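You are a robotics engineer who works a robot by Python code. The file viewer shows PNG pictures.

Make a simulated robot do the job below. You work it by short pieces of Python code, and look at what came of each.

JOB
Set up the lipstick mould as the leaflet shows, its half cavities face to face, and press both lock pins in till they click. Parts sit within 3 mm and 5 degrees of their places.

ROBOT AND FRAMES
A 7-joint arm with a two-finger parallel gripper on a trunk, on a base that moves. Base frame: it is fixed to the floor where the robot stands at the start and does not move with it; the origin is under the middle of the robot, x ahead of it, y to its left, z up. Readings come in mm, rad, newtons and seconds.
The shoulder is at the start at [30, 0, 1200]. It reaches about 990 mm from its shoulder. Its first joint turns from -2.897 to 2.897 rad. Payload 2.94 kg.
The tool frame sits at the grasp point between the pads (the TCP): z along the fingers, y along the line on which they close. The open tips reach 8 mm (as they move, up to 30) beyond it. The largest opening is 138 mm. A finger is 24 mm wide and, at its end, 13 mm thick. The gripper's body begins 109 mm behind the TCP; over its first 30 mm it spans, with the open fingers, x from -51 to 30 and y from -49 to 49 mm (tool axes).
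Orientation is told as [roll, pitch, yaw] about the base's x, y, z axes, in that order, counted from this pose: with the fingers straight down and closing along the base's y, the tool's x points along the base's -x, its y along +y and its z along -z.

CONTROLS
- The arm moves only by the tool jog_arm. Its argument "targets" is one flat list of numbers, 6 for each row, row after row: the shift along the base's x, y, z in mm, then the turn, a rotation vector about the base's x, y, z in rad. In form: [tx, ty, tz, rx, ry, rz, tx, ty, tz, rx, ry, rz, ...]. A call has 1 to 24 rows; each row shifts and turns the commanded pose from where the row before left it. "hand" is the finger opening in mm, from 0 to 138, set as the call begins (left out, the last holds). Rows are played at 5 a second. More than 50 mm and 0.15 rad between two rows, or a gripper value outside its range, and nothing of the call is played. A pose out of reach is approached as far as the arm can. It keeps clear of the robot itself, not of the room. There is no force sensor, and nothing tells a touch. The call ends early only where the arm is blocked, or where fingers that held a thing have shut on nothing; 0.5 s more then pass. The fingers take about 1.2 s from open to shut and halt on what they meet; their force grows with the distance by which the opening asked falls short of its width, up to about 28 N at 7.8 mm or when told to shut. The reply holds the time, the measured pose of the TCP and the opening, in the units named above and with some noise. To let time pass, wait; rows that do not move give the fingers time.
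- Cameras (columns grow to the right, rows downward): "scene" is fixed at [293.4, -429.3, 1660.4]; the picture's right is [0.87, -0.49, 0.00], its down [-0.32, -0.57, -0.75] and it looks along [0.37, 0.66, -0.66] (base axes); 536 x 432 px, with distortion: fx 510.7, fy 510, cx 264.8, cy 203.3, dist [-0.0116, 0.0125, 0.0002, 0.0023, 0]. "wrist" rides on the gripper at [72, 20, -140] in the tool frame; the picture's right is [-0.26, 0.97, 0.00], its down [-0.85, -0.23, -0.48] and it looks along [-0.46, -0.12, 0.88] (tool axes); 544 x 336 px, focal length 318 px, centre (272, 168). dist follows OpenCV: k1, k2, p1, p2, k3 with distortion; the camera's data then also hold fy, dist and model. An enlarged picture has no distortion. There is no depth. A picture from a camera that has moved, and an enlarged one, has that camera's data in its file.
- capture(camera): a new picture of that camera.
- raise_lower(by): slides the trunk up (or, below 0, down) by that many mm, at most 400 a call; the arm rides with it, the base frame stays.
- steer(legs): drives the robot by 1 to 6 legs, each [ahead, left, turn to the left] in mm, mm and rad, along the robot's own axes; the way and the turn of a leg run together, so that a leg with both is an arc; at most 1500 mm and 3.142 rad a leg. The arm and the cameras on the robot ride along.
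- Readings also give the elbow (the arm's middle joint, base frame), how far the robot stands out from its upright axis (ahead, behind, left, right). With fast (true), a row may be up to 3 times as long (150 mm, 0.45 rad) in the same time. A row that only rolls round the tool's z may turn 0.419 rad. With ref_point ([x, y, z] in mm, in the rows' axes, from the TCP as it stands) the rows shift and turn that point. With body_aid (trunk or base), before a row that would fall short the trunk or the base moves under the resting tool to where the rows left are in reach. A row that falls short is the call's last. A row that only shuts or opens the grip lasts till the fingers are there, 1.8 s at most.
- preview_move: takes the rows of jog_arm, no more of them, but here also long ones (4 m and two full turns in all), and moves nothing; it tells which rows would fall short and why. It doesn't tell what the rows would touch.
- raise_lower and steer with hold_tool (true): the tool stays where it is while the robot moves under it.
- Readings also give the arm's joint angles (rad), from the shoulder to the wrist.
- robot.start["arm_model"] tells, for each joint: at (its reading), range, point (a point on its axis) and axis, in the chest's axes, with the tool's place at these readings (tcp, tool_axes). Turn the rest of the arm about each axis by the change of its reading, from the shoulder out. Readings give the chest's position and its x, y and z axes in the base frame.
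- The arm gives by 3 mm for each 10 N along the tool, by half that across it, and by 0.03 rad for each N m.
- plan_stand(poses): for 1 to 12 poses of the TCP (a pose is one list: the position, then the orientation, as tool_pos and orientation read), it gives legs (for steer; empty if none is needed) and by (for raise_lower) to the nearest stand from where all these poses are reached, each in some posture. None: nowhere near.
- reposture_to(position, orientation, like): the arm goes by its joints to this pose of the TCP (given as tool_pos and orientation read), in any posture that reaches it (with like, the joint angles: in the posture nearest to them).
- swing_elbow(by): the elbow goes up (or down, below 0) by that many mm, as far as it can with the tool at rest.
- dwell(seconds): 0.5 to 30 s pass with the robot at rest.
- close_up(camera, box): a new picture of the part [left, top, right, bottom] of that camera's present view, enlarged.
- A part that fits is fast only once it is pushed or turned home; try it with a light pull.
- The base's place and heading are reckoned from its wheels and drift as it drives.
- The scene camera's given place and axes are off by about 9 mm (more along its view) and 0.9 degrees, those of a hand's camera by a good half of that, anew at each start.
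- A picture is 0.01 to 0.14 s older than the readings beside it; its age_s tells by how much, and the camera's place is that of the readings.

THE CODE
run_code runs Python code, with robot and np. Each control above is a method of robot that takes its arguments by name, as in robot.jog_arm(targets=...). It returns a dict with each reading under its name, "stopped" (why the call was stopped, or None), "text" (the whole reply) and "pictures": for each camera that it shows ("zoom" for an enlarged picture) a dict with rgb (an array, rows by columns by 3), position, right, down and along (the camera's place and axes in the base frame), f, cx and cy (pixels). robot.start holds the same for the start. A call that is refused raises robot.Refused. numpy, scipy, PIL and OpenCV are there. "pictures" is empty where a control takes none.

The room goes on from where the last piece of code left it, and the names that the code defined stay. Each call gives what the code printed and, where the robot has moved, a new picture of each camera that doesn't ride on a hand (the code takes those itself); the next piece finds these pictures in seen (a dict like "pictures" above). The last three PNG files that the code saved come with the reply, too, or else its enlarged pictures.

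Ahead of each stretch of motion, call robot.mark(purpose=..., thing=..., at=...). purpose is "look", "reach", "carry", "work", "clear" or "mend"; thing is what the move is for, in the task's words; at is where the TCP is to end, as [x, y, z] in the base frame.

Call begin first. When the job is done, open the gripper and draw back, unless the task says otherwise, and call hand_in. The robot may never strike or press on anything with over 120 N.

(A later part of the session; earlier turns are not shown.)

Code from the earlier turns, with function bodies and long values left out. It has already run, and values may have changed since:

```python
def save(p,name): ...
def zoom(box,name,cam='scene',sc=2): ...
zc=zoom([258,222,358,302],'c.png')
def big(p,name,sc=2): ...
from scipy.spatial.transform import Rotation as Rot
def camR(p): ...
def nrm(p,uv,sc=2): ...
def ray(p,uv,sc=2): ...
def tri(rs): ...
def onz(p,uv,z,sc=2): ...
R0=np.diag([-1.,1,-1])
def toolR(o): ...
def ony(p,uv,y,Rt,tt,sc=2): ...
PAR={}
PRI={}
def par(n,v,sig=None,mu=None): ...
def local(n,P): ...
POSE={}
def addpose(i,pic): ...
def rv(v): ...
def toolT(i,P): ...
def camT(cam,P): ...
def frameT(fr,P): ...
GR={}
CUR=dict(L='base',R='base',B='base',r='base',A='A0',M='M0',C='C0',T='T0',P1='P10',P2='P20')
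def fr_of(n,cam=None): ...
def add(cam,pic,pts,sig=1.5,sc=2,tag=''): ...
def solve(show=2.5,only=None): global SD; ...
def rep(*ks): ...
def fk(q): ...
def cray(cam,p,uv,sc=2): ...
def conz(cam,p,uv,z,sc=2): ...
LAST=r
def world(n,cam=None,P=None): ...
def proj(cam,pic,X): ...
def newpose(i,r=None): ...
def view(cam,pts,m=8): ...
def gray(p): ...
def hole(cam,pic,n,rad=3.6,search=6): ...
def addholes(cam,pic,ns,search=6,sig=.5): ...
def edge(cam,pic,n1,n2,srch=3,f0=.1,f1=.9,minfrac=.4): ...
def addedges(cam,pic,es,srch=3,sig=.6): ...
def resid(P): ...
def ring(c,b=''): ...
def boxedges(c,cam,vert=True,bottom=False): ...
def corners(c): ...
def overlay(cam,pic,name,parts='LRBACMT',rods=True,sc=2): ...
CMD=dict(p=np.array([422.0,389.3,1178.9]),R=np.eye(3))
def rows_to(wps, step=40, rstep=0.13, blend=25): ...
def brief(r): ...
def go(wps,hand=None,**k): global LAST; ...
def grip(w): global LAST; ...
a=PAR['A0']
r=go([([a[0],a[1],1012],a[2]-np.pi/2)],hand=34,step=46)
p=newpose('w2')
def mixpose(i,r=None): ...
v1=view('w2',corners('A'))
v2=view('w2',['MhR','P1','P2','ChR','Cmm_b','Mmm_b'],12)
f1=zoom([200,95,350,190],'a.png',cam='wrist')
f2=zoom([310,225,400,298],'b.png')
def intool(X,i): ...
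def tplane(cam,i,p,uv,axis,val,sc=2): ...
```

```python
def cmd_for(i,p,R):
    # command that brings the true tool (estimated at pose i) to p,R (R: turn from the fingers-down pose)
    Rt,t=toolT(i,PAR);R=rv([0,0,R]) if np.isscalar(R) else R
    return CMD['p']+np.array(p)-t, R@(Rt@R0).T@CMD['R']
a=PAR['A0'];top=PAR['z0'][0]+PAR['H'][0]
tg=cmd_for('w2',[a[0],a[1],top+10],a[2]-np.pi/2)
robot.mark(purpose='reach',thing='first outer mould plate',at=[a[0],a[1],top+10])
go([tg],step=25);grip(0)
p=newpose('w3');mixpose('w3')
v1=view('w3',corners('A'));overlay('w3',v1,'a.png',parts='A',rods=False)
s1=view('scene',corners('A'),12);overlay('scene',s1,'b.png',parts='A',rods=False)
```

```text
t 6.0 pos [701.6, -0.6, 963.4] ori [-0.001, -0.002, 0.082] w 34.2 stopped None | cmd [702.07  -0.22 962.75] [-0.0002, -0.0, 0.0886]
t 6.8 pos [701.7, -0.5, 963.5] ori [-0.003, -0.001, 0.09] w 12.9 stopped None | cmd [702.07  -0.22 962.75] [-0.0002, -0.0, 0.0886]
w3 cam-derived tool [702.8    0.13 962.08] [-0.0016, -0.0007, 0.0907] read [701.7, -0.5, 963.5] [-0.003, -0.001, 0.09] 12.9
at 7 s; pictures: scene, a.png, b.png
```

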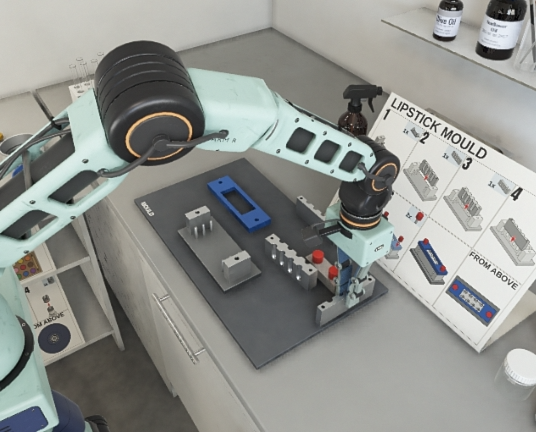

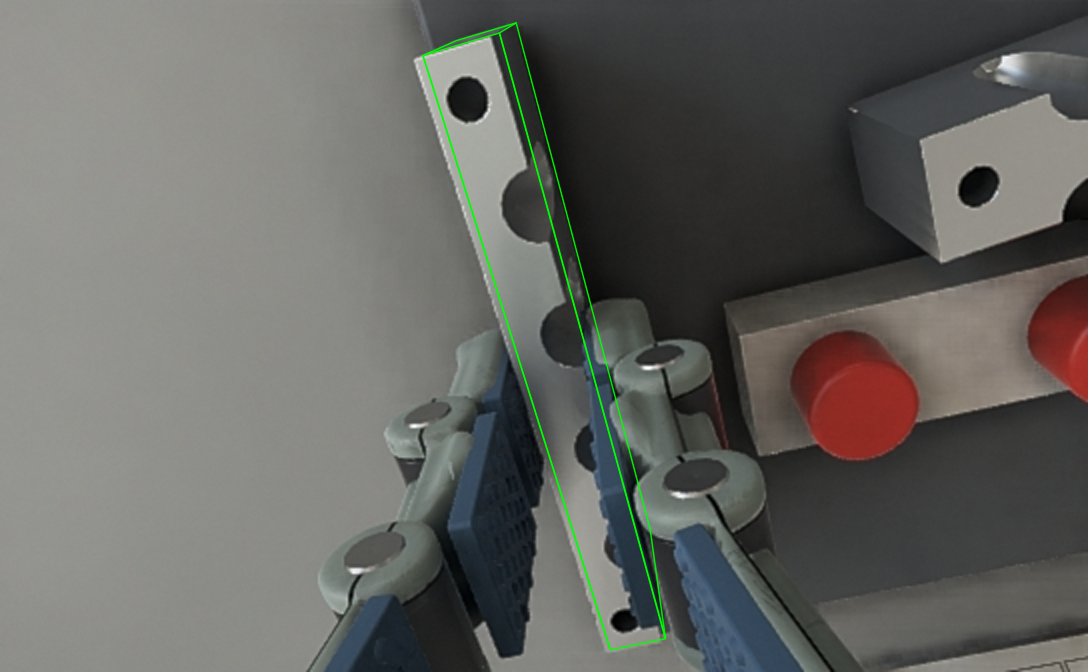

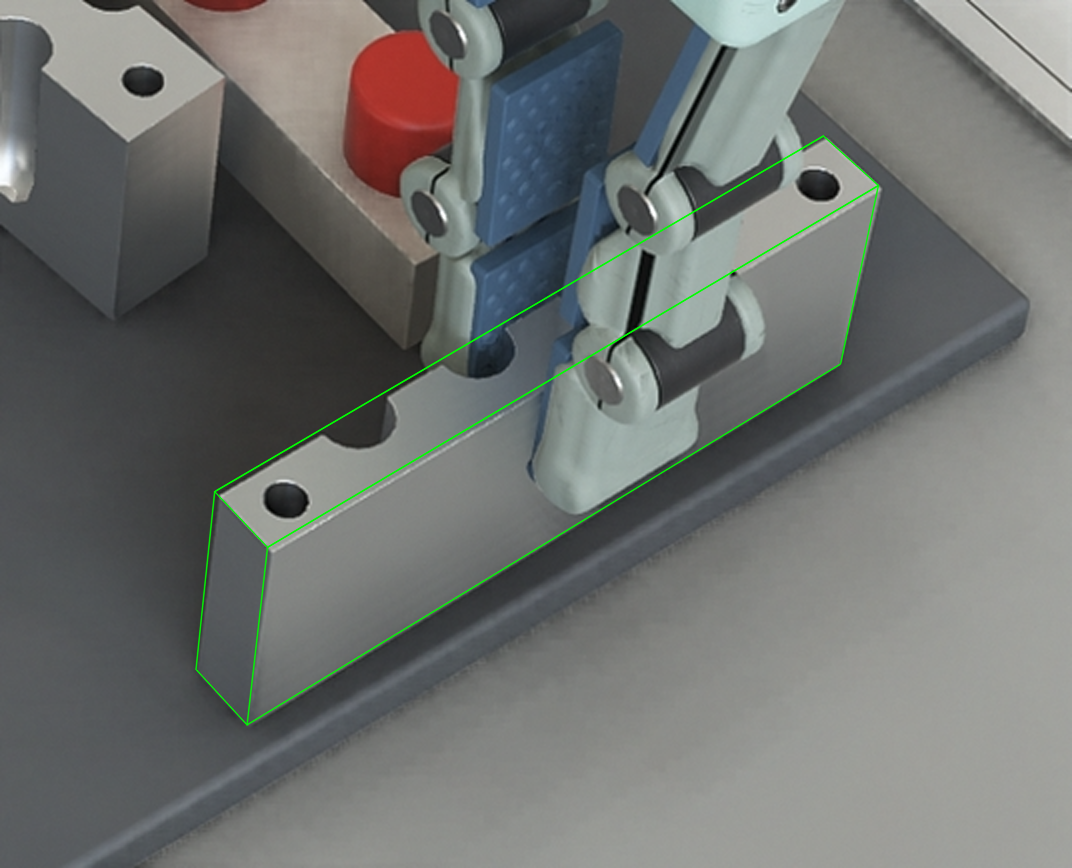

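```python
v2=view('w3',['MhR','P1','P2','Mmm_b','Mpm_b'],12)
addholes('w3',v2,['MhR']);addedges('w3',v2,[('Mmm','Mpm'),('Mmm','Mmm_b')],6)
def baseW(x,y,z): R,t=frameT(CUR['B'],PAR);return R@[x,y,z]+t
by=PAR['base'][2];q=baseW(PAR['RX'][0],0,0)
robot.mark(purpose='carry',thing='first outer mould plate',at=[q[0],q[1],975])
c=CMD['p']
r=go([([c[0],c[1],1045],CMD['R']),([q[0],q[1],1045],by+np.pi/2),([q[0],q[1],1024],by+np.pi/2)],step=35,rstep=.125,blend=30)
p=newpose('w4');mixpose('w4');overlay('w4',p,'a.png',parts='LRBT')
s1=view('scene',corners('B')+[baseW(18,70,130)],4);overlay('scene',s1,'b.png',parts='LRB')
```

```text
w3 MhR off px [0.79 1.7 ] r 3.40
  edges w3 2 of 2
t 10.7 pos [574.9, 238.7, 1023.9] ori [0.002, -0.005, 1.645] w 12.9 stopped None | cmd [ 575.8   237.82 1024.  ] [0.0, 0.0, 1.6439]
w4 cam-derived tool [ 575.7   238.51 1025.  ] [0.0003, -0.0056, 1.6434] read [574.9, 238.7, 1023.9] [0.002, -0.005, 1.645] 12.9
at 11 s; pictures: scene, a.png, b.png
```

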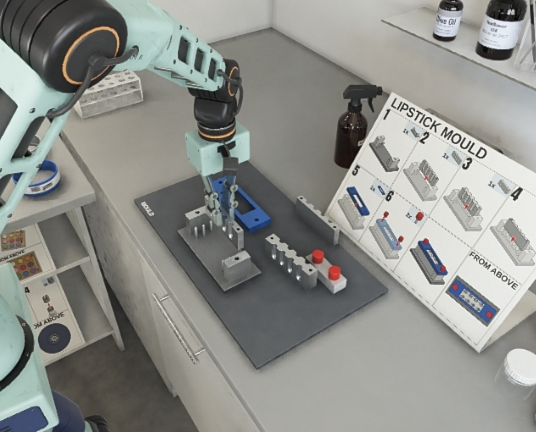

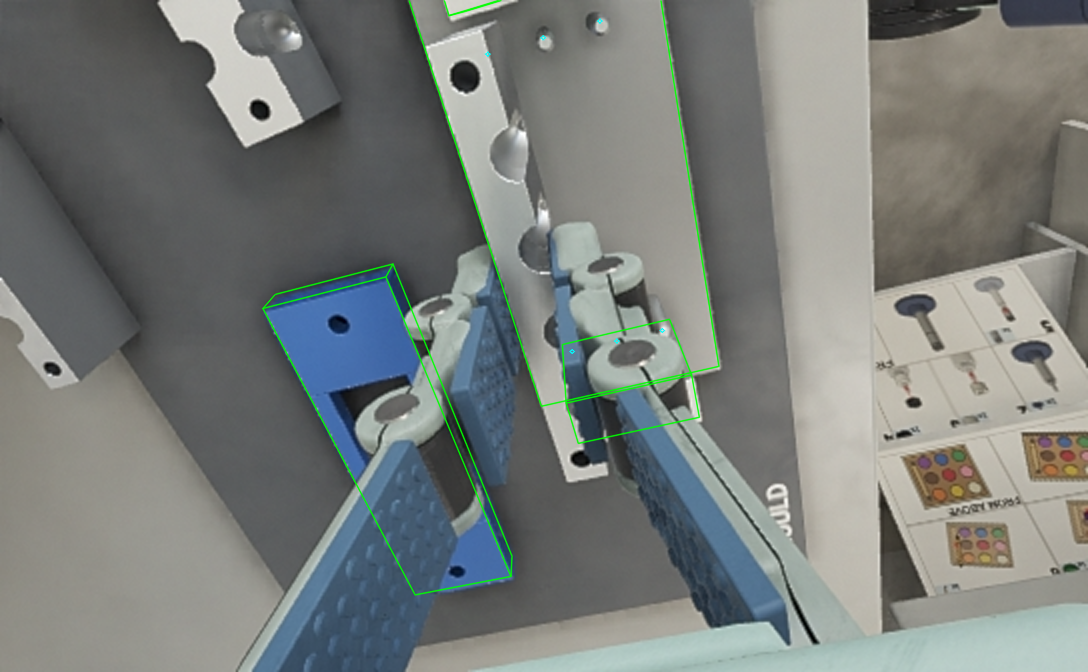

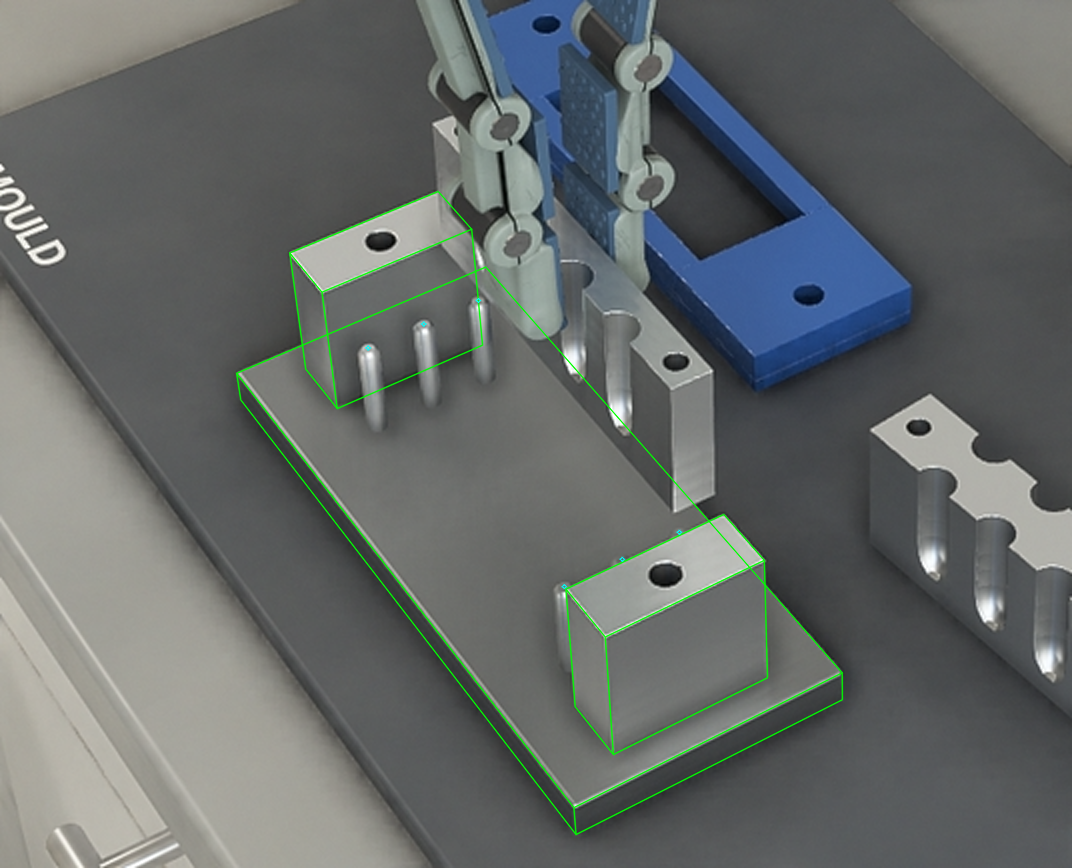

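```python
GR['gA']=np.array([[0,1,0],[1,0,0],[0,0,-1.]]);par('gA',[1,0,55,0,0,0],[5,5,5,.05,.05,.05]);CUR['A']=('gA','w4')
v1=view('w4',['Amp','App','rR0','Rmp','Rpp',baseW(-42,-40,11),baseW(30,-25,100)],5)
v2=view('w4',['Amm','Apm','rL0','Lmp','Lmm','Bmp','ThL'],8)
v3=view('w4',['MhL','ThR','Tpm','Tmm','Mpp','Mmp_b'],8)
s1=view('scene',corners('A'),4);s2=view('scene',corners('L')+corners('R'),3)
addholes('w4',v1,['AhL'],4);addholes('w4',v3,['MhL','ThR'],4);addholes('scene',s1,['AhL'],4);addholes('scene',s2,['Lh','Rh'],2)
solve();rep('gA','n_w4','wrist')
overlay('w4',v1,'a.png',parts='ARB');overlay('w4',v2,'b.png',parts='ALBT');overlay('scene',s1,'c.png',parts='A')
```

```text
w4 AhL off px [-4.15 -1.82] r 3.40
   w4 MhL off px [2.37 6.7 ] r 3.35
   w4 ThR off px [2.27 4.85] r 4.50
   scene AhL off px [5.17 2.59] r 3.36
   scene Lh off px [-0.09  0.16] r 4.33
   scene Rh off px [-0.    0.07] r 4.32
rms 0.4748248572142192 264
gA [ 2.1957 -0.171  53.5736  0.0024 -0.0008  0.0009] +- [1.8861 2.8906 2.4738 0.0412 0.0466 0.0447]
n_w4 [-0.027  -0.5103 -0.1771 -0.0001  0.     -0.0003] +- [0.3633 0.4413 0.3193 0.0008 0.0008 0.0008]
wrist [ 1.5477  4.1136  1.7572  0.004   0.0043 -0.0007] +- [0.2614 0.476  1.0531 0.0011 0.0009 0.0012]
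at 11 s; pictures: a.png, b.png, c.png
```

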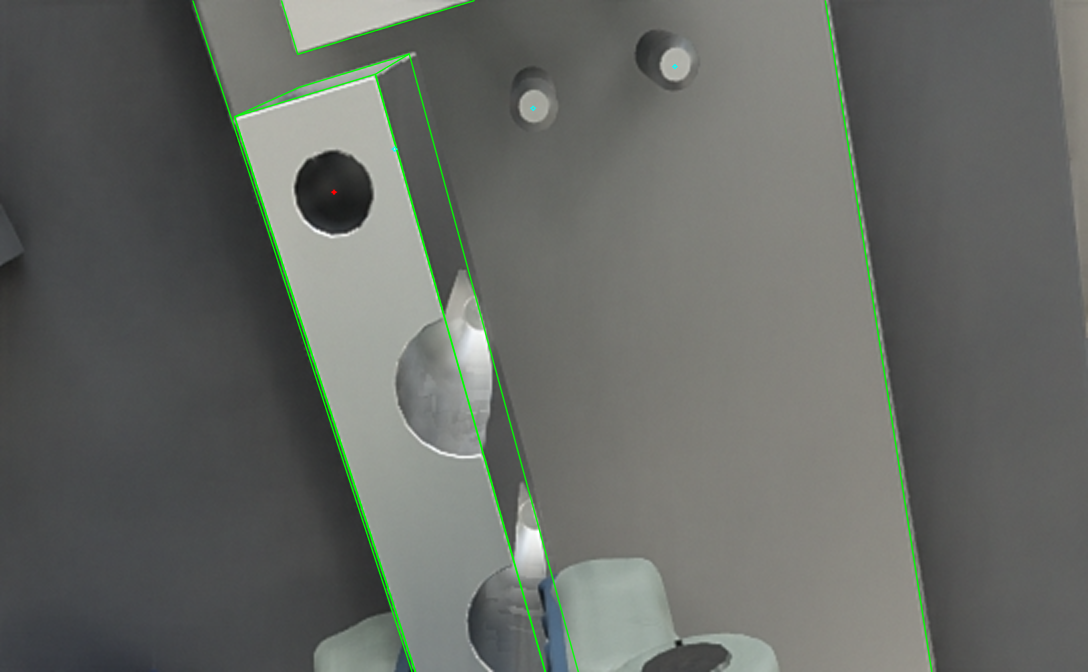

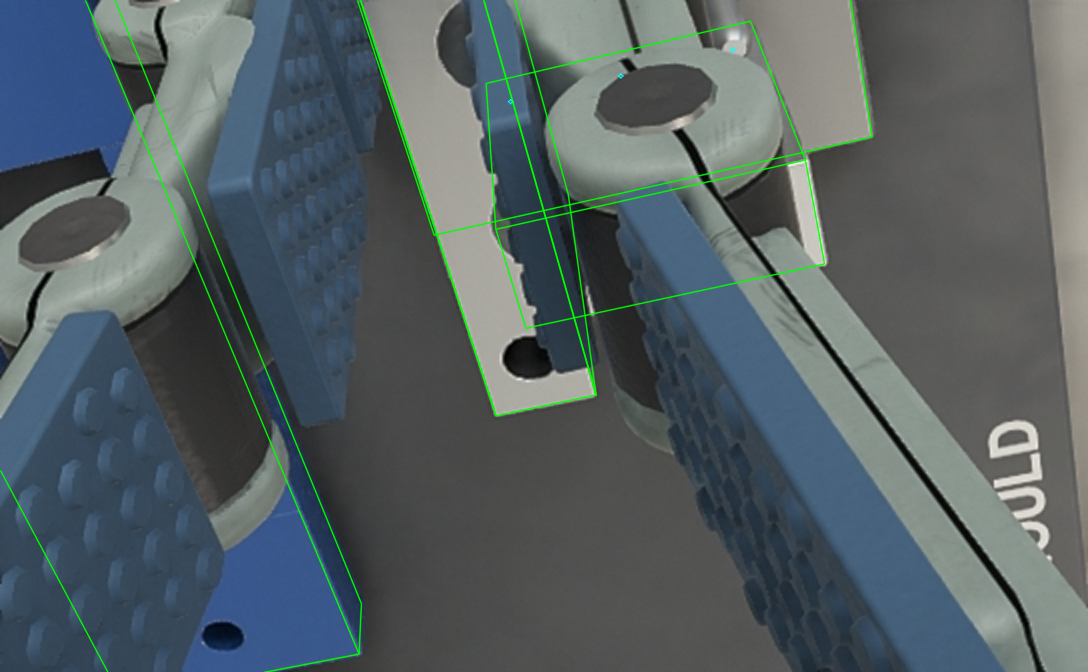

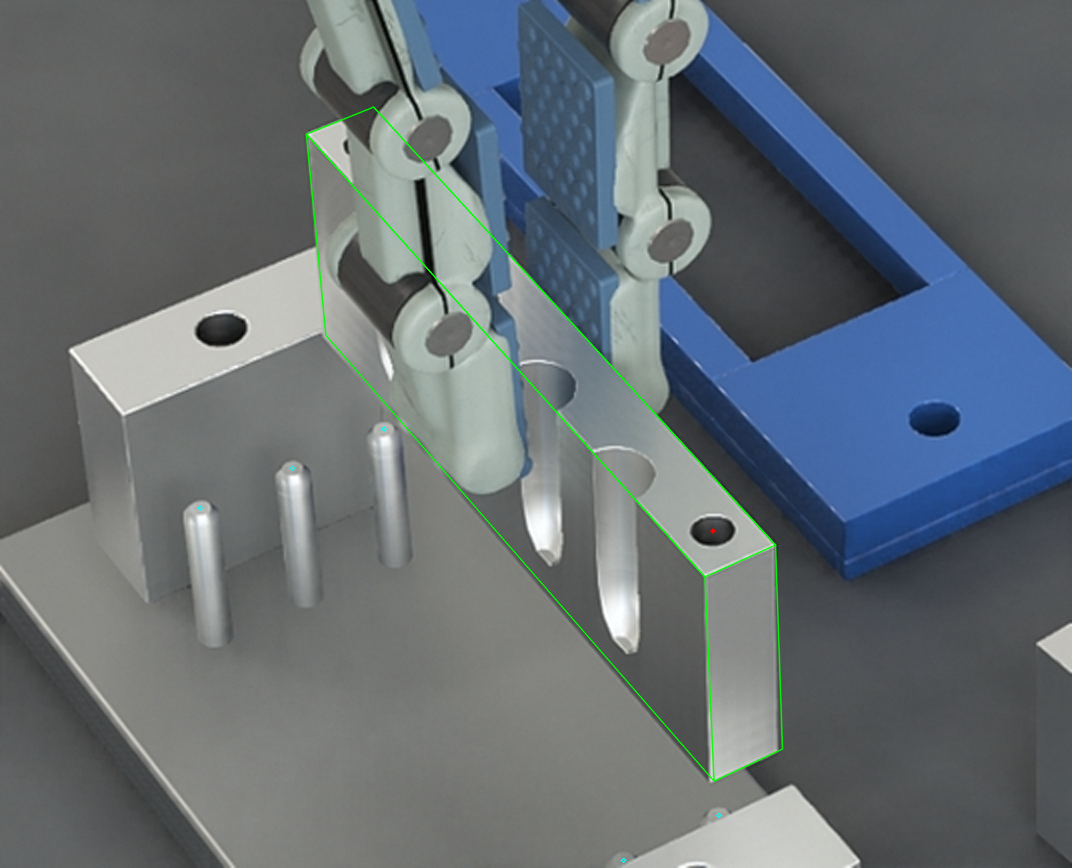

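```python
add('w4',v1,dict(rR1=(534,105.5),rR0=(675,64)),sig=1.2)
addedges('w4',v1,[('Amp','App'),('Amp','Amm',.02,.35),('App','Apm',.01,.17),('App_b','Apm_b',.01,.4),('Amp_b','App_b'),('Rmp','Rpp',.55,.97),('Rpp','Rpm',.03,.3)],4)
addedges('w4',v2,[('Amm','Apm'),('Amm','Amp',.02,.4),('Lmm','Lmp'),('Tmp','Tpp',.05,.5)],3);addholes('w4',v2,['ThL'],2)
addedges('scene',s1,[('Amp','App'),('Amp','Amm',.02,.35),('App','Apm',.01,.17),('App_b','Apm_b',.02,.55),('Apm_b','App_b',.01,.1),('Amp_b','App_b'),('App','App_b'),('Amp','Amp_b'),('Apm','Apm_b'),('Apm','Amm',.05,.55)],3)
addedges('scene',s2,boxedges('R','scene')+[('Lmm','Lmp'),('Lmm','Lpm',.05,.7),('Lmp','Lpp',.05,.7)],2)
solve();rep('gA','n_w4','wrist','scene','base','z0','RX','RY','RH','PH','H','ho','BT')
def inbase(X): R,t=frameT(CUR['B'],PAR);return R.T@(X-t)
def status(c):
    R,t=frameT(CUR[c],PAR);Rb,tb=frameT(CUR['B'],PAR)
    for n in ['hL_b','hR_b','hL','hR']: print(c+n,inbase(world(c+n)))
    print('up in base',np.round(Rb.T@R[:,2],4).tolist(),'long',np.round(Rb.T@R[:,1],4).tolist())
status('A')
overlay('w4',v1,'a.png',parts='ARB');overlay('scene',s1,'c.png',parts='A')
```

```text
edges w4 6 of 7
  edges w4 4 of 4
   w4 ThL off px [1.53 0.26] r 4.50
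  edges scene 10 of 10
  edges scene 10 of 10
rms 0.4589655966388457 327
gA [ 2.1727  0.6092 53.3977  0.0028 -0.0194 -0.0001] +- [0.3456 0.2503 1.1325 0.0016 0.0031 0.0016]
n_w4 [ 0.0204 -0.455  -0.4064 -0.0002 -0.     -0.0012] +- [0.356  0.4243 0.2723 0.0007 0.0007 0.0008]
wrist [ 1.6068  4.0764  1.8277  0.0039  0.0038 -0.0005] +- [0.246  0.4647 1.0368 0.0009 0.0009 0.0012]
scene [-2.6418  2.6086 -9.5098  0.0053 -0.0003  0.0004] +- [1.0689 1.1573 1.3288 0.0009 0.0011 0.0009]
base [557.5404 236.8125   0.0736] +- [0.3671 0.3335 0.0013]
z0 [908.7506] +- [1.194]
RX [17.6852] +- [0.1083]
RY [54.8882] +- [0.0775]
RH [41.9459] +- [0.2487]
PH [56.4414] +- [0.2239]
H [44.4835] +- [0.1251]
ho [0.0153] +- [0.0573]
BT [10.8851] +- [0.2396]
AhL_b [ 17.06 -56.76  61.76]
AhR_b [17.22 53.01 62.01]
AhL [ 17.97 -56.87 106.23]
AhR [ 18.13  52.91 106.49]
up in base [0.0205, -0.0024, 0.9998] long [-0.0014, -1.0, -0.0023]
at 11 s; pictures: a.png, c.png
```

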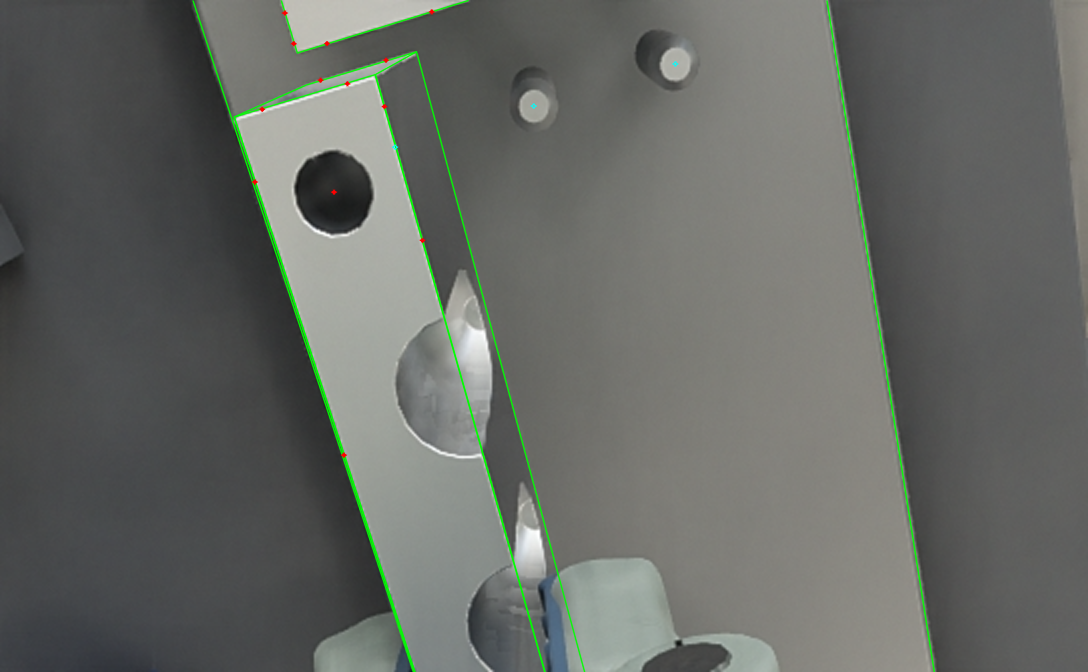

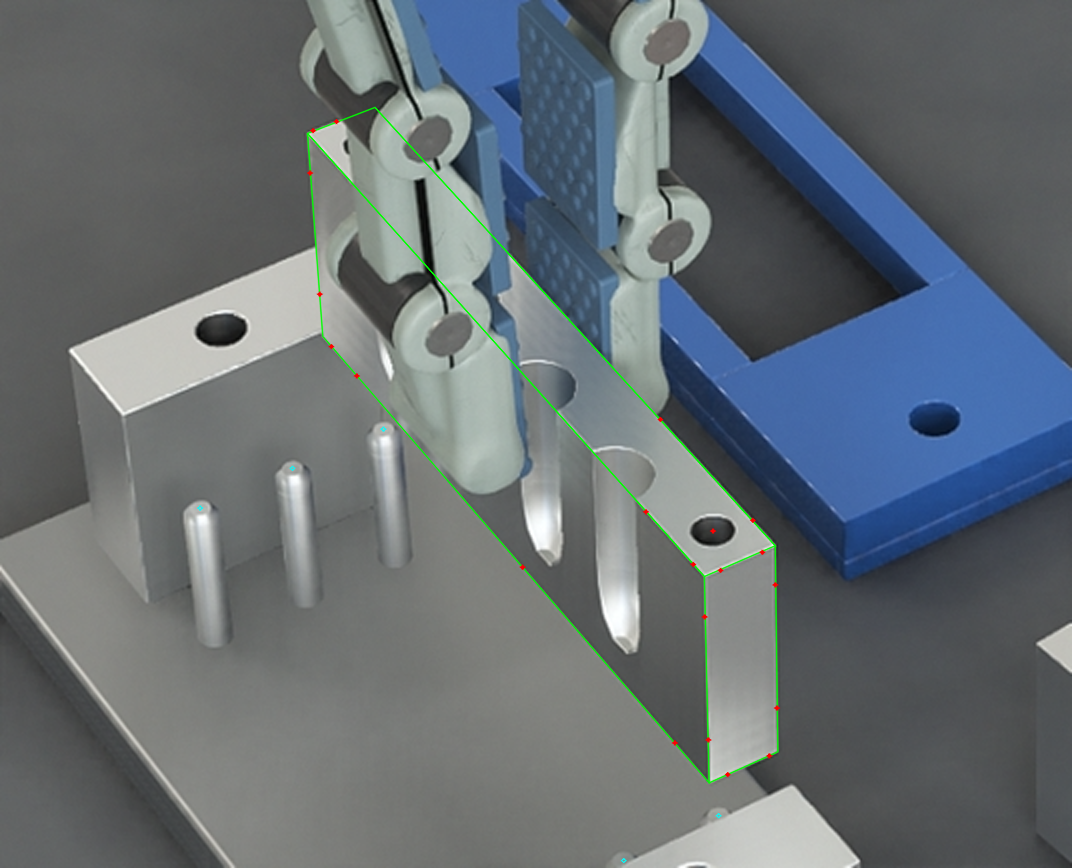

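```python
def place_cmd(c,xyz,yaw=0.):
    i=CUR[c][1];R,t=frameT(CUR[c],PAR);Rb,tb=frameT(CUR['B'],PAR);Rt,tt=toolT(i,PAR)
    Rd=Rb@rv([0,0,yaw]);td=Rb@np.array(xyz,float)+tb;D=Rd@R.T
    return cmd_for(i,td+D@(tt-t),D@Rt@R0)
go([place_cmd('A',[17.7,0,45],np.pi)],step=12)
p=newpose('w5');mixpose('w5');CUR['A']=('gA','w5')
v1=view('w5',['Amp','App','rR0','Rmp','Rpp',baseW(-42,-40,11),baseW(30,-25,85)],5)
v3=view('w5',['MhL','ThR','Tpm','Tmm','Mpp','Mmp_b'],8)
s1=view('scene',corners('A'),4)
addholes('w5',v1,['AhL'],3);addholes('w5',v3,['MhL','ThR'],3);addholes('scene',s1,['AhL'],3)
solve(only=['n_w5'])
def rodtop(cam,pic,ns):
    for n in ns:
        q=dict(pic);q['rgb']=255-np.repeat(np.asarray(pic['rgb'],float).mean(2,keepdims=True),3,2)
        h=hole(cam,q,n,1.9,1.6)
        if h is None: print('  no',n);continue
        print('  ',n,h[0]-proj(cam,pic,world(n,cam)),'r %.2f'%h[1]);add(cam,pic,{n:h[0]},sig=.6,sc=1,tag='rod');pic.setdefault('marks',[]).append(h[0])
rodtop('w5',v1,['rR0','rR1'])
addedges('w5',v1,[('Amp','App'),('Amp','Amm',.02,.35),('App','Apm',.01,.17),('Amp_b','App_b')],2)
addedges('scene',s1,[('Amp','App'),('Amp','Amm',.02,.35),('App_b','Apm_b',.12,.55),('Apm_b','App_b',.01,.1),('App','App_b',.1,.7),('Amp','Amp_b',.1,.7),('Apm','Apm_b'),('Apm','Amm',.05,.55)],2)
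solve();rep('gA','n_w5');status('A')
overlay('w5',v1,'a.png',parts='ARB');overlay('scene',s1,'c.png',parts='A')
```

```text
t 11.6 pos [575.0, 239.2, 1006.6] ori [-0.018, -0.003, 1.643] w 12.9 stopped None | cmd [ 575.1   239.77 1007.11] [-0.0205, 0.0024, 1.6453]
w5 cam-derived tool [ 575.54  240.04 1006.73] [-0.0177, -0.0022, 1.6447] read [575.0, 239.2, 1006.6] [-0.018, -0.003, 1.643] 12.9
   w5 AhL off px [-0.06 -0.23] r 3.39
   w5 MhL off px [-1.68  2.01] r 3.35
   w5 ThR off px [-1.14  1.19] r 4.51
   scene AhL off px [-0.79  1.87] r 3.37
rms 0.45721670902607847 331
   rR0 [-0.54 -0.2 ] r 1.89
   rR1 [-0.42  0.1 ] r 1.87
  edges w5 4 of 4
  edges scene 7 of 8
rms 0.4487154029189792 355
gA [ 2.1582  0.688  53.3497  0.0022 -0.0196 -0.0003] +- [0.3007 0.2244 1.098  0.0012 0.0027 0.0014]
n_w5 [-0.3107 -0.2096 -0.1012  0.0004  0.     -0.0001] +- [0.2921 0.3091 0.2295 0.0008 0.0007 0.0007]
AhL_b [ 17.67 -55.7   44.24]
AhR_b [17.74 54.1  44.32]
AhL [ 17.75 -55.73  88.72]
AhR [17.82 54.06 88.8 ]
up in base [0.0017, -0.0008, 1.0] long [-0.0007, -1.0, -0.0008]
at 12 s; pictures: scene, a.png, c.png
```

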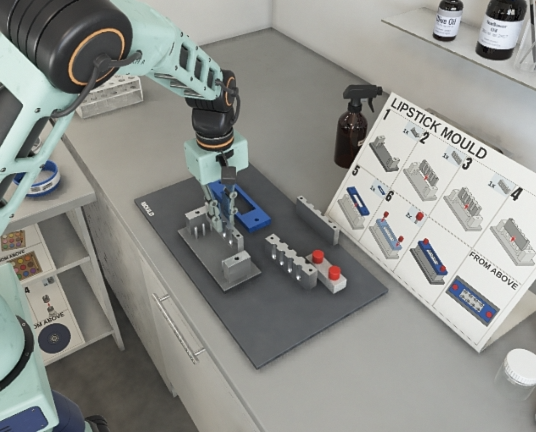

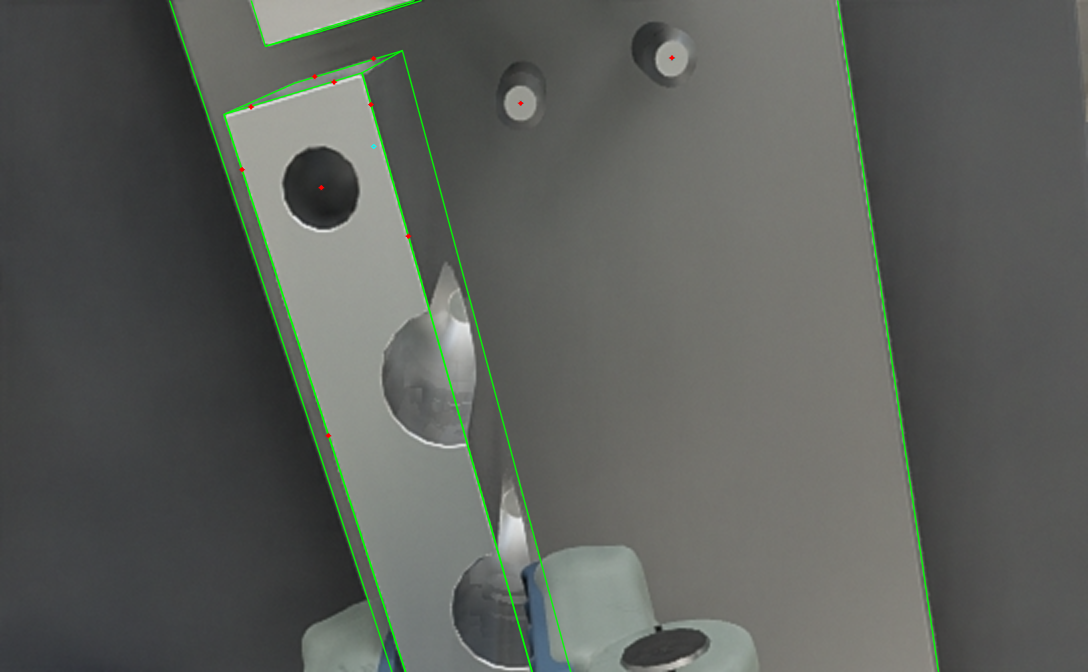

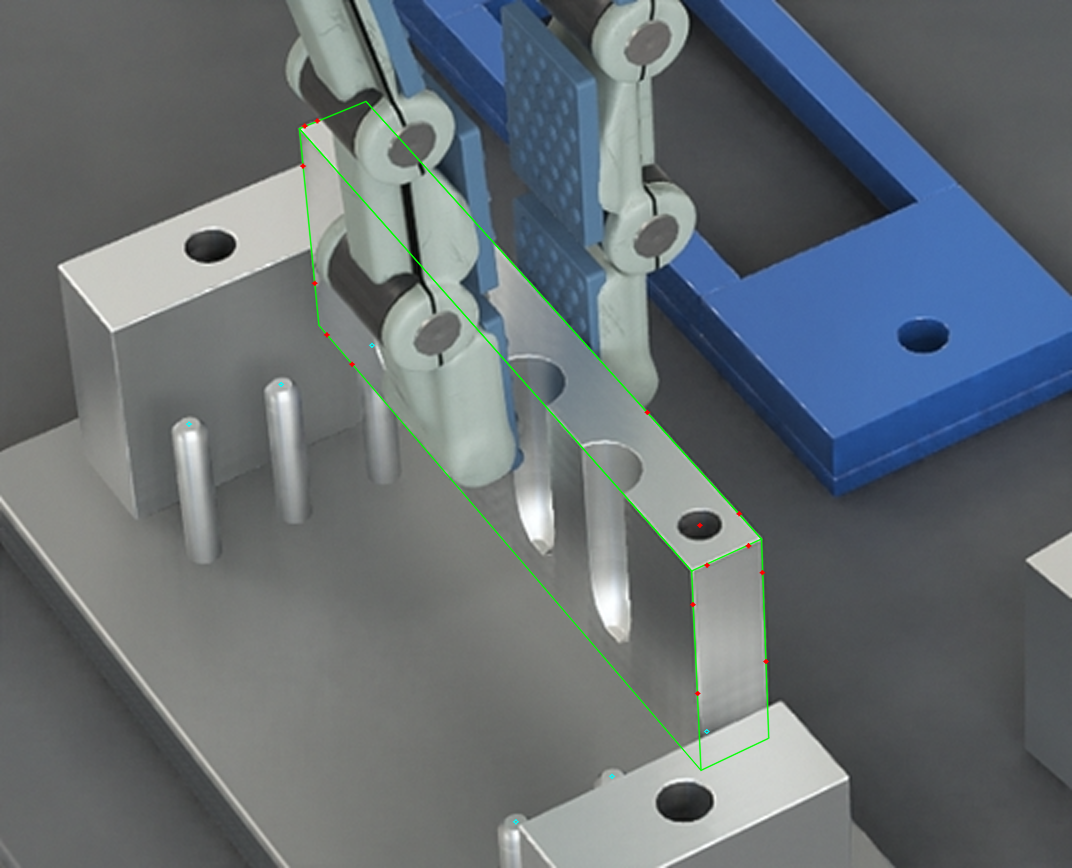

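```python
t1=place_cmd('A',[17.7,0,43.3],np.pi);t2=place_cmd('A',[17.7,0,34],np.pi);t3=place_cmd('A',[17.7,0,11.6],np.pi)
def slip(i,pts,n,ref):
    v=view(i,pts,5);h=hole(i,v,n,3.4,4);d=(h[0]-proj(i,v,world(n,i)))/v['f']*150;print('shift in grip mm',d);return np.linalg.norm(d)
r=go([t1,t2],step=4,blend=1)
s=slip('w5',['Amp','App','rR0'],'AhL',None)
if s<.9 and not r['stopped'] and abs(r['tool_pos'][2]-CMD['p'][2])<1.8:
    go([t3],step=8);slip('w5',['Amp','App','rR0'],'AhL',None)
p=newpose('w6');mixpose('w6');CUR['A']=('gA','w6')
v1=view('w6',['Amp','App','rR0','Rmp','Rpp',baseW(-42,-40,11),baseW(30,-25,55)],5);s1=view('scene',corners('L')+corners('R'),3)
overlay('w6',v1,'a.png',parts='ARB');overlay('scene',s1,'c.png',parts='ALRB')
```

```text
t 12.8 pos [572.6, 240.1, 998.3] ori [-0.023, 0.002, 1.645] w 12.9 stopped None | cmd [574.92 240.6  996.83] [-0.0222, 0.0031, 1.6459]
shift in grip mm [-0.02  0.02]
t 14.0 pos [574.2, 240.8, 975.8] ori [-0.023, 0.0, 1.645] w 12.9 stopped None | cmd [574.92 240.6  974.43] [-0.0222, 0.0031, 1.6459]
shift in grip mm [-0.04 -0.06]
w6 cam-derived tool [575.54 240.9  974.73] [-0.0247, 0.0013, 1.6435] read [574.2, 240.8, 975.8] [-0.023, 0.0, 1.645] 12.9
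at 14 s; pictures: scene, a.png, c.png
```

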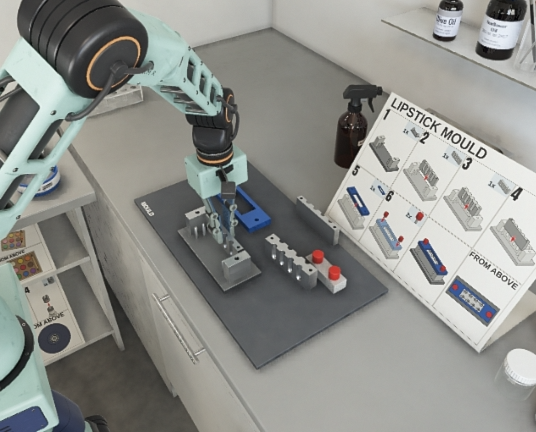

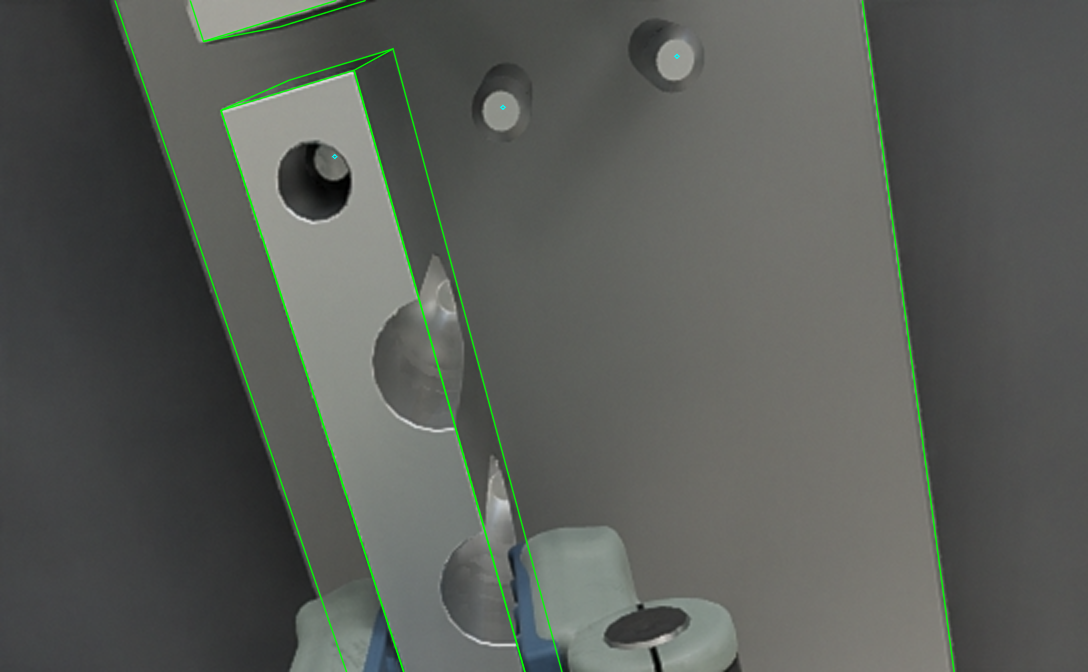

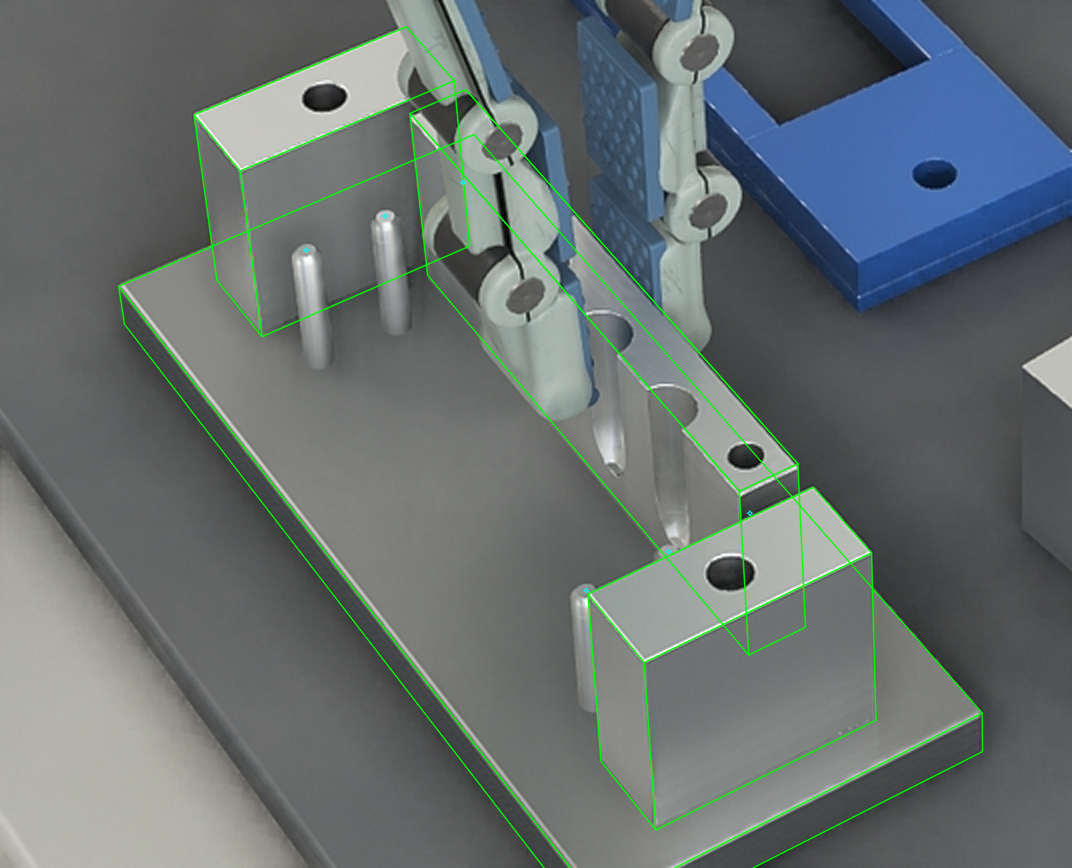

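```python
rodtop('w6',v1,['rR0','rR1']);addedges('w6',v1,[('Amp','App'),('Amp','Amm',.02,.35)],2);addholes('scene',s1,['AhL'],2)
v3=view('w6',['MhL','ThR','Tpm','Tmm','Mpp','Mmp_b'],8);addholes('w6',v3,['MhL','ThR'],3)
solve();status('A');rep('M0','z0')
m=PAR['M0'];top=PAR['z0'][0]+PAR['H'][0];c=CMD['p'].copy()
robot.mark(purpose='clear',thing='first outer mould plate',at=[c[0],c[1],1020])
grip(40)
robot.mark(purpose='reach',thing='middle mould plate',at=[m[0],m[1],top+20])
go([([c[0],c[1],1024],CMD['R']),([m[0],m[1],1024],m[2]+np.pi/2),([m[0],m[1],top+42],m[2]+np.pi/2)],step=35,blend=20)
p=newpose('w7');mixpose('w7')
q=baseW(17.7,0,12);par('A1',[*q,0,0,PAR['base'][2]+np.pi],[1,1,1,.01,.01,.01]);CUR['A']='A1'
overlay('w7',p,'a.png',parts='MCALR');s1=view('scene',corners('L')+corners('R'),3);overlay('scene',s1,'c.png',parts='ALRB')
```

```text
rR0 [-0.7   1.45] r 1.88
   rR1 [-0.78  1.83] r 1.86
  edges w6 2 of 2
   scene AhL off px [-0.1   2.17] r 3.34
   w6 MhL off px [-1.4   1.91] r 3.36
   w6 ThR off px [-0.77  2.  ] r 4.53
rms 0.44619869694929465 364
AhL_b [ 17.81 -54.67  12.57]
AhR_b [17.86 55.1  12.29]
AhL [ 17.62 -54.55  57.02]
AhR [17.67 55.22 56.74]
up in base [-0.0042, 0.0026, 1.0] long [-0.0005, -1.0, 0.0026]
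M0 [663.541  130.1926   0.1816] +- [0.3142 0.2774 0.0014]
z0 [909.1793] +- [1.1351]
t 14.7 pos [574.3, 240.8, 975.7] ori [-0.023, 0.0, 1.645] w 40.1 stopped None | cmd [574.92 240.6  974.43] [-0.0222, 0.0031, 1.6459]
t 16.8 pos [663.0, 130.8, 996.7] ori [0.001, -0.005, 1.753] w 40.1 stopped None | cmd [663.54 130.19 995.63] [0.0, 0.0, 1.7524]
w7 cam-derived tool [661.52 131.4  994.65] [-0.0008, -0.0045, 1.7534] read [663.0, 130.8, 996.7] [0.001, -0.005, 1.753] 40.1
at 17 s; pictures: scene, a.png, c.png
```

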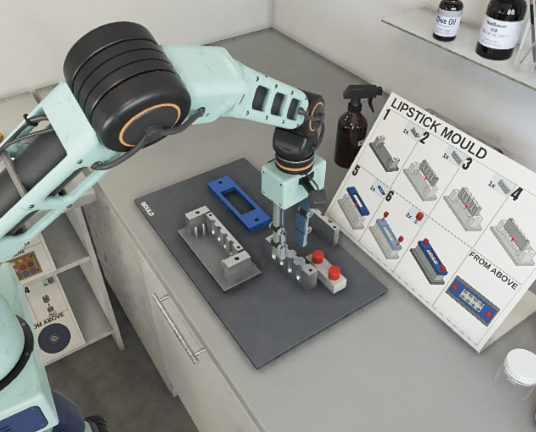

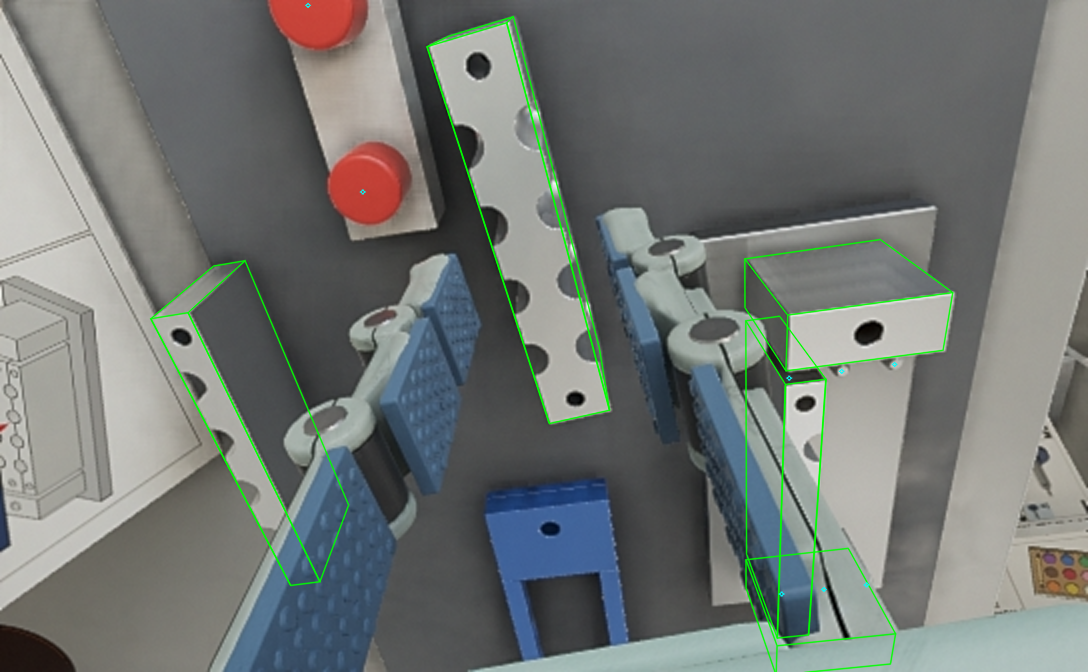

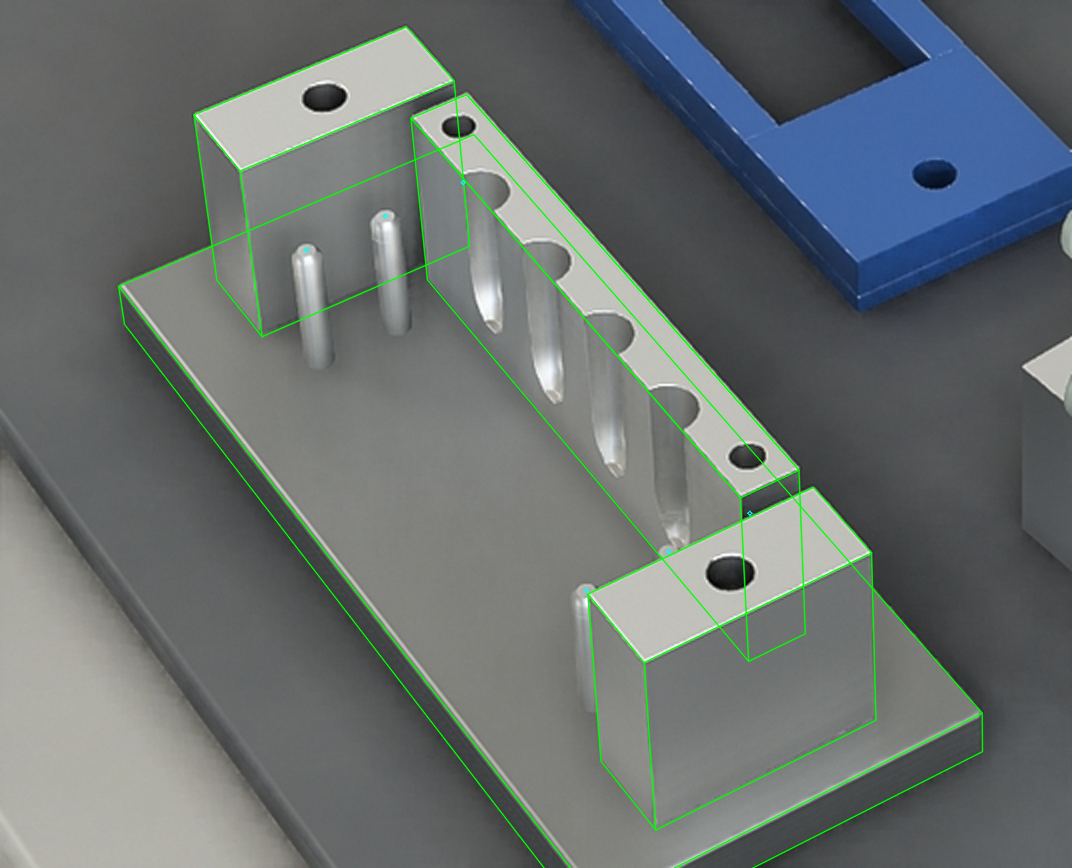

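```python
v1=view('w7',corners('M'),4);v2=view('w7',corners('R')+['AhL'],6);v3=view('w7',['ChR','Cmm_b','Cpm','P1','P2'],14);v4=view('w7',['ThR','Tmm_b','Tpm_b','MhL'],6)
VP7=v3
addholes('w7',v1,['MhL','MhR'],3);addholes('w7',v2,['Rh','AhL'],3);addholes('w7',v3,['ChR'],3);addholes('w7',v4,['ThR'],3);addholes('scene',s1,['AhL','AhR'],2)
solve(only=['n_w7'])
addedges('w7',v1,boxedges('M','w7',False),2);addedges('w7',v2,ring('R')+[('Rmm','Rmm_b'),('Amp','App')],2);addedges('scene',s1,boxedges('A','scene',False)+[('Apm','Apm_b')],2)
solve();rep('M0','z0','wrist','n_w7','tM','tO','PH');status('A')
m=PAR['M0'];top=PAR['z0'][0]+PAR['H'][0]
go([cmd_for('w7',[m[0],m[1],top+19.5],m[2]+np.pi/2)],step=15);grip(0)
p=newpose('w8');mixpose('w8')
v1=view('w8',corners('M'),4);overlay('w8',v1,'a.png',parts='M',rods=False)
s1=view('scene',corners('M'),8);overlay('scene',s1,'b.png',parts='M',rods=False)
```

```text
w7 MhL off px [1.37 0.14] r 3.22
   w7 MhR off px [ 1.95 -0.55] r 3.34
   w7 Rh off px [3.49 0.38] r 4.39
   w7 AhL off px [1.39 2.64] r 3.40
   w7 ChR off px [ 1.33 -0.02] r 3.30
   w7 ThR off px [2.97 0.61] r 4.52
   scene AhL off px [ 0.15 -1.08] r 3.36
   scene AhR off px [ 0.37 -0.95] r 3.34
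rms 0.4955006934413026 372
  out w7 h AhL [ 3.14 -3.66]
  edges w7 6 of 6
  edges w7 6 of 6
  edges scene 7 of 7
rms 0.4427953293577958 410
M0 [663.3753 130.0849   0.1812] +- [0.2612 0.2488 0.0013]
z0 [909.3438] +- [0.7526]
wrist [ 1.723   3.9485  1.6709  0.0035  0.0035 -0.0001] +- [0.2166 0.3791 0.6896 0.0008 0.0008 0.0011]
n_w7 [ 0.343   0.0499 -0.1266 -0.0003 -0.0004  0.0003] +- [0.2535 0.2464 0.1952 0.0007 0.0007 0.0006]
tM [10.8864] +- [0.0483]
tO [6.3328] +- [0.0231]
PH [56.243] +- [0.1808]
AhL_b [ 17.97 -54.56  11.98]
AhR_b [17.97 55.19 12.06]
AhL [ 17.98 -54.59  56.4 ]
AhR [17.98 55.16 56.48]
up in base [0.0002, -0.0007, 1.0] long [-0.0, -1.0, -0.0007]
t 17.8 pos [663.2, 129.5, 973.5] ori [0.005, 0.003, 1.755] w 40.1 stopped None | cmd [664.31 129.13 973.35] [0.0002, 0.0044, 1.7509]
t 18.5 pos [663.1, 129.5, 976.0] ori [0.005, 0.003, 1.753] w 21.8 stopped None | cmd [664.31 129.13 973.35] [0.0002, 0.0044, 1.7509]
w8 cam-derived tool [663.46 130.83 975.25] [0.0043, 0.0037, 1.7529] read [663.1, 129.5, 976.0] [0.005, 0.003, 1.753] 21.8
at 19 s; pictures: scene, a.png, b.png
```

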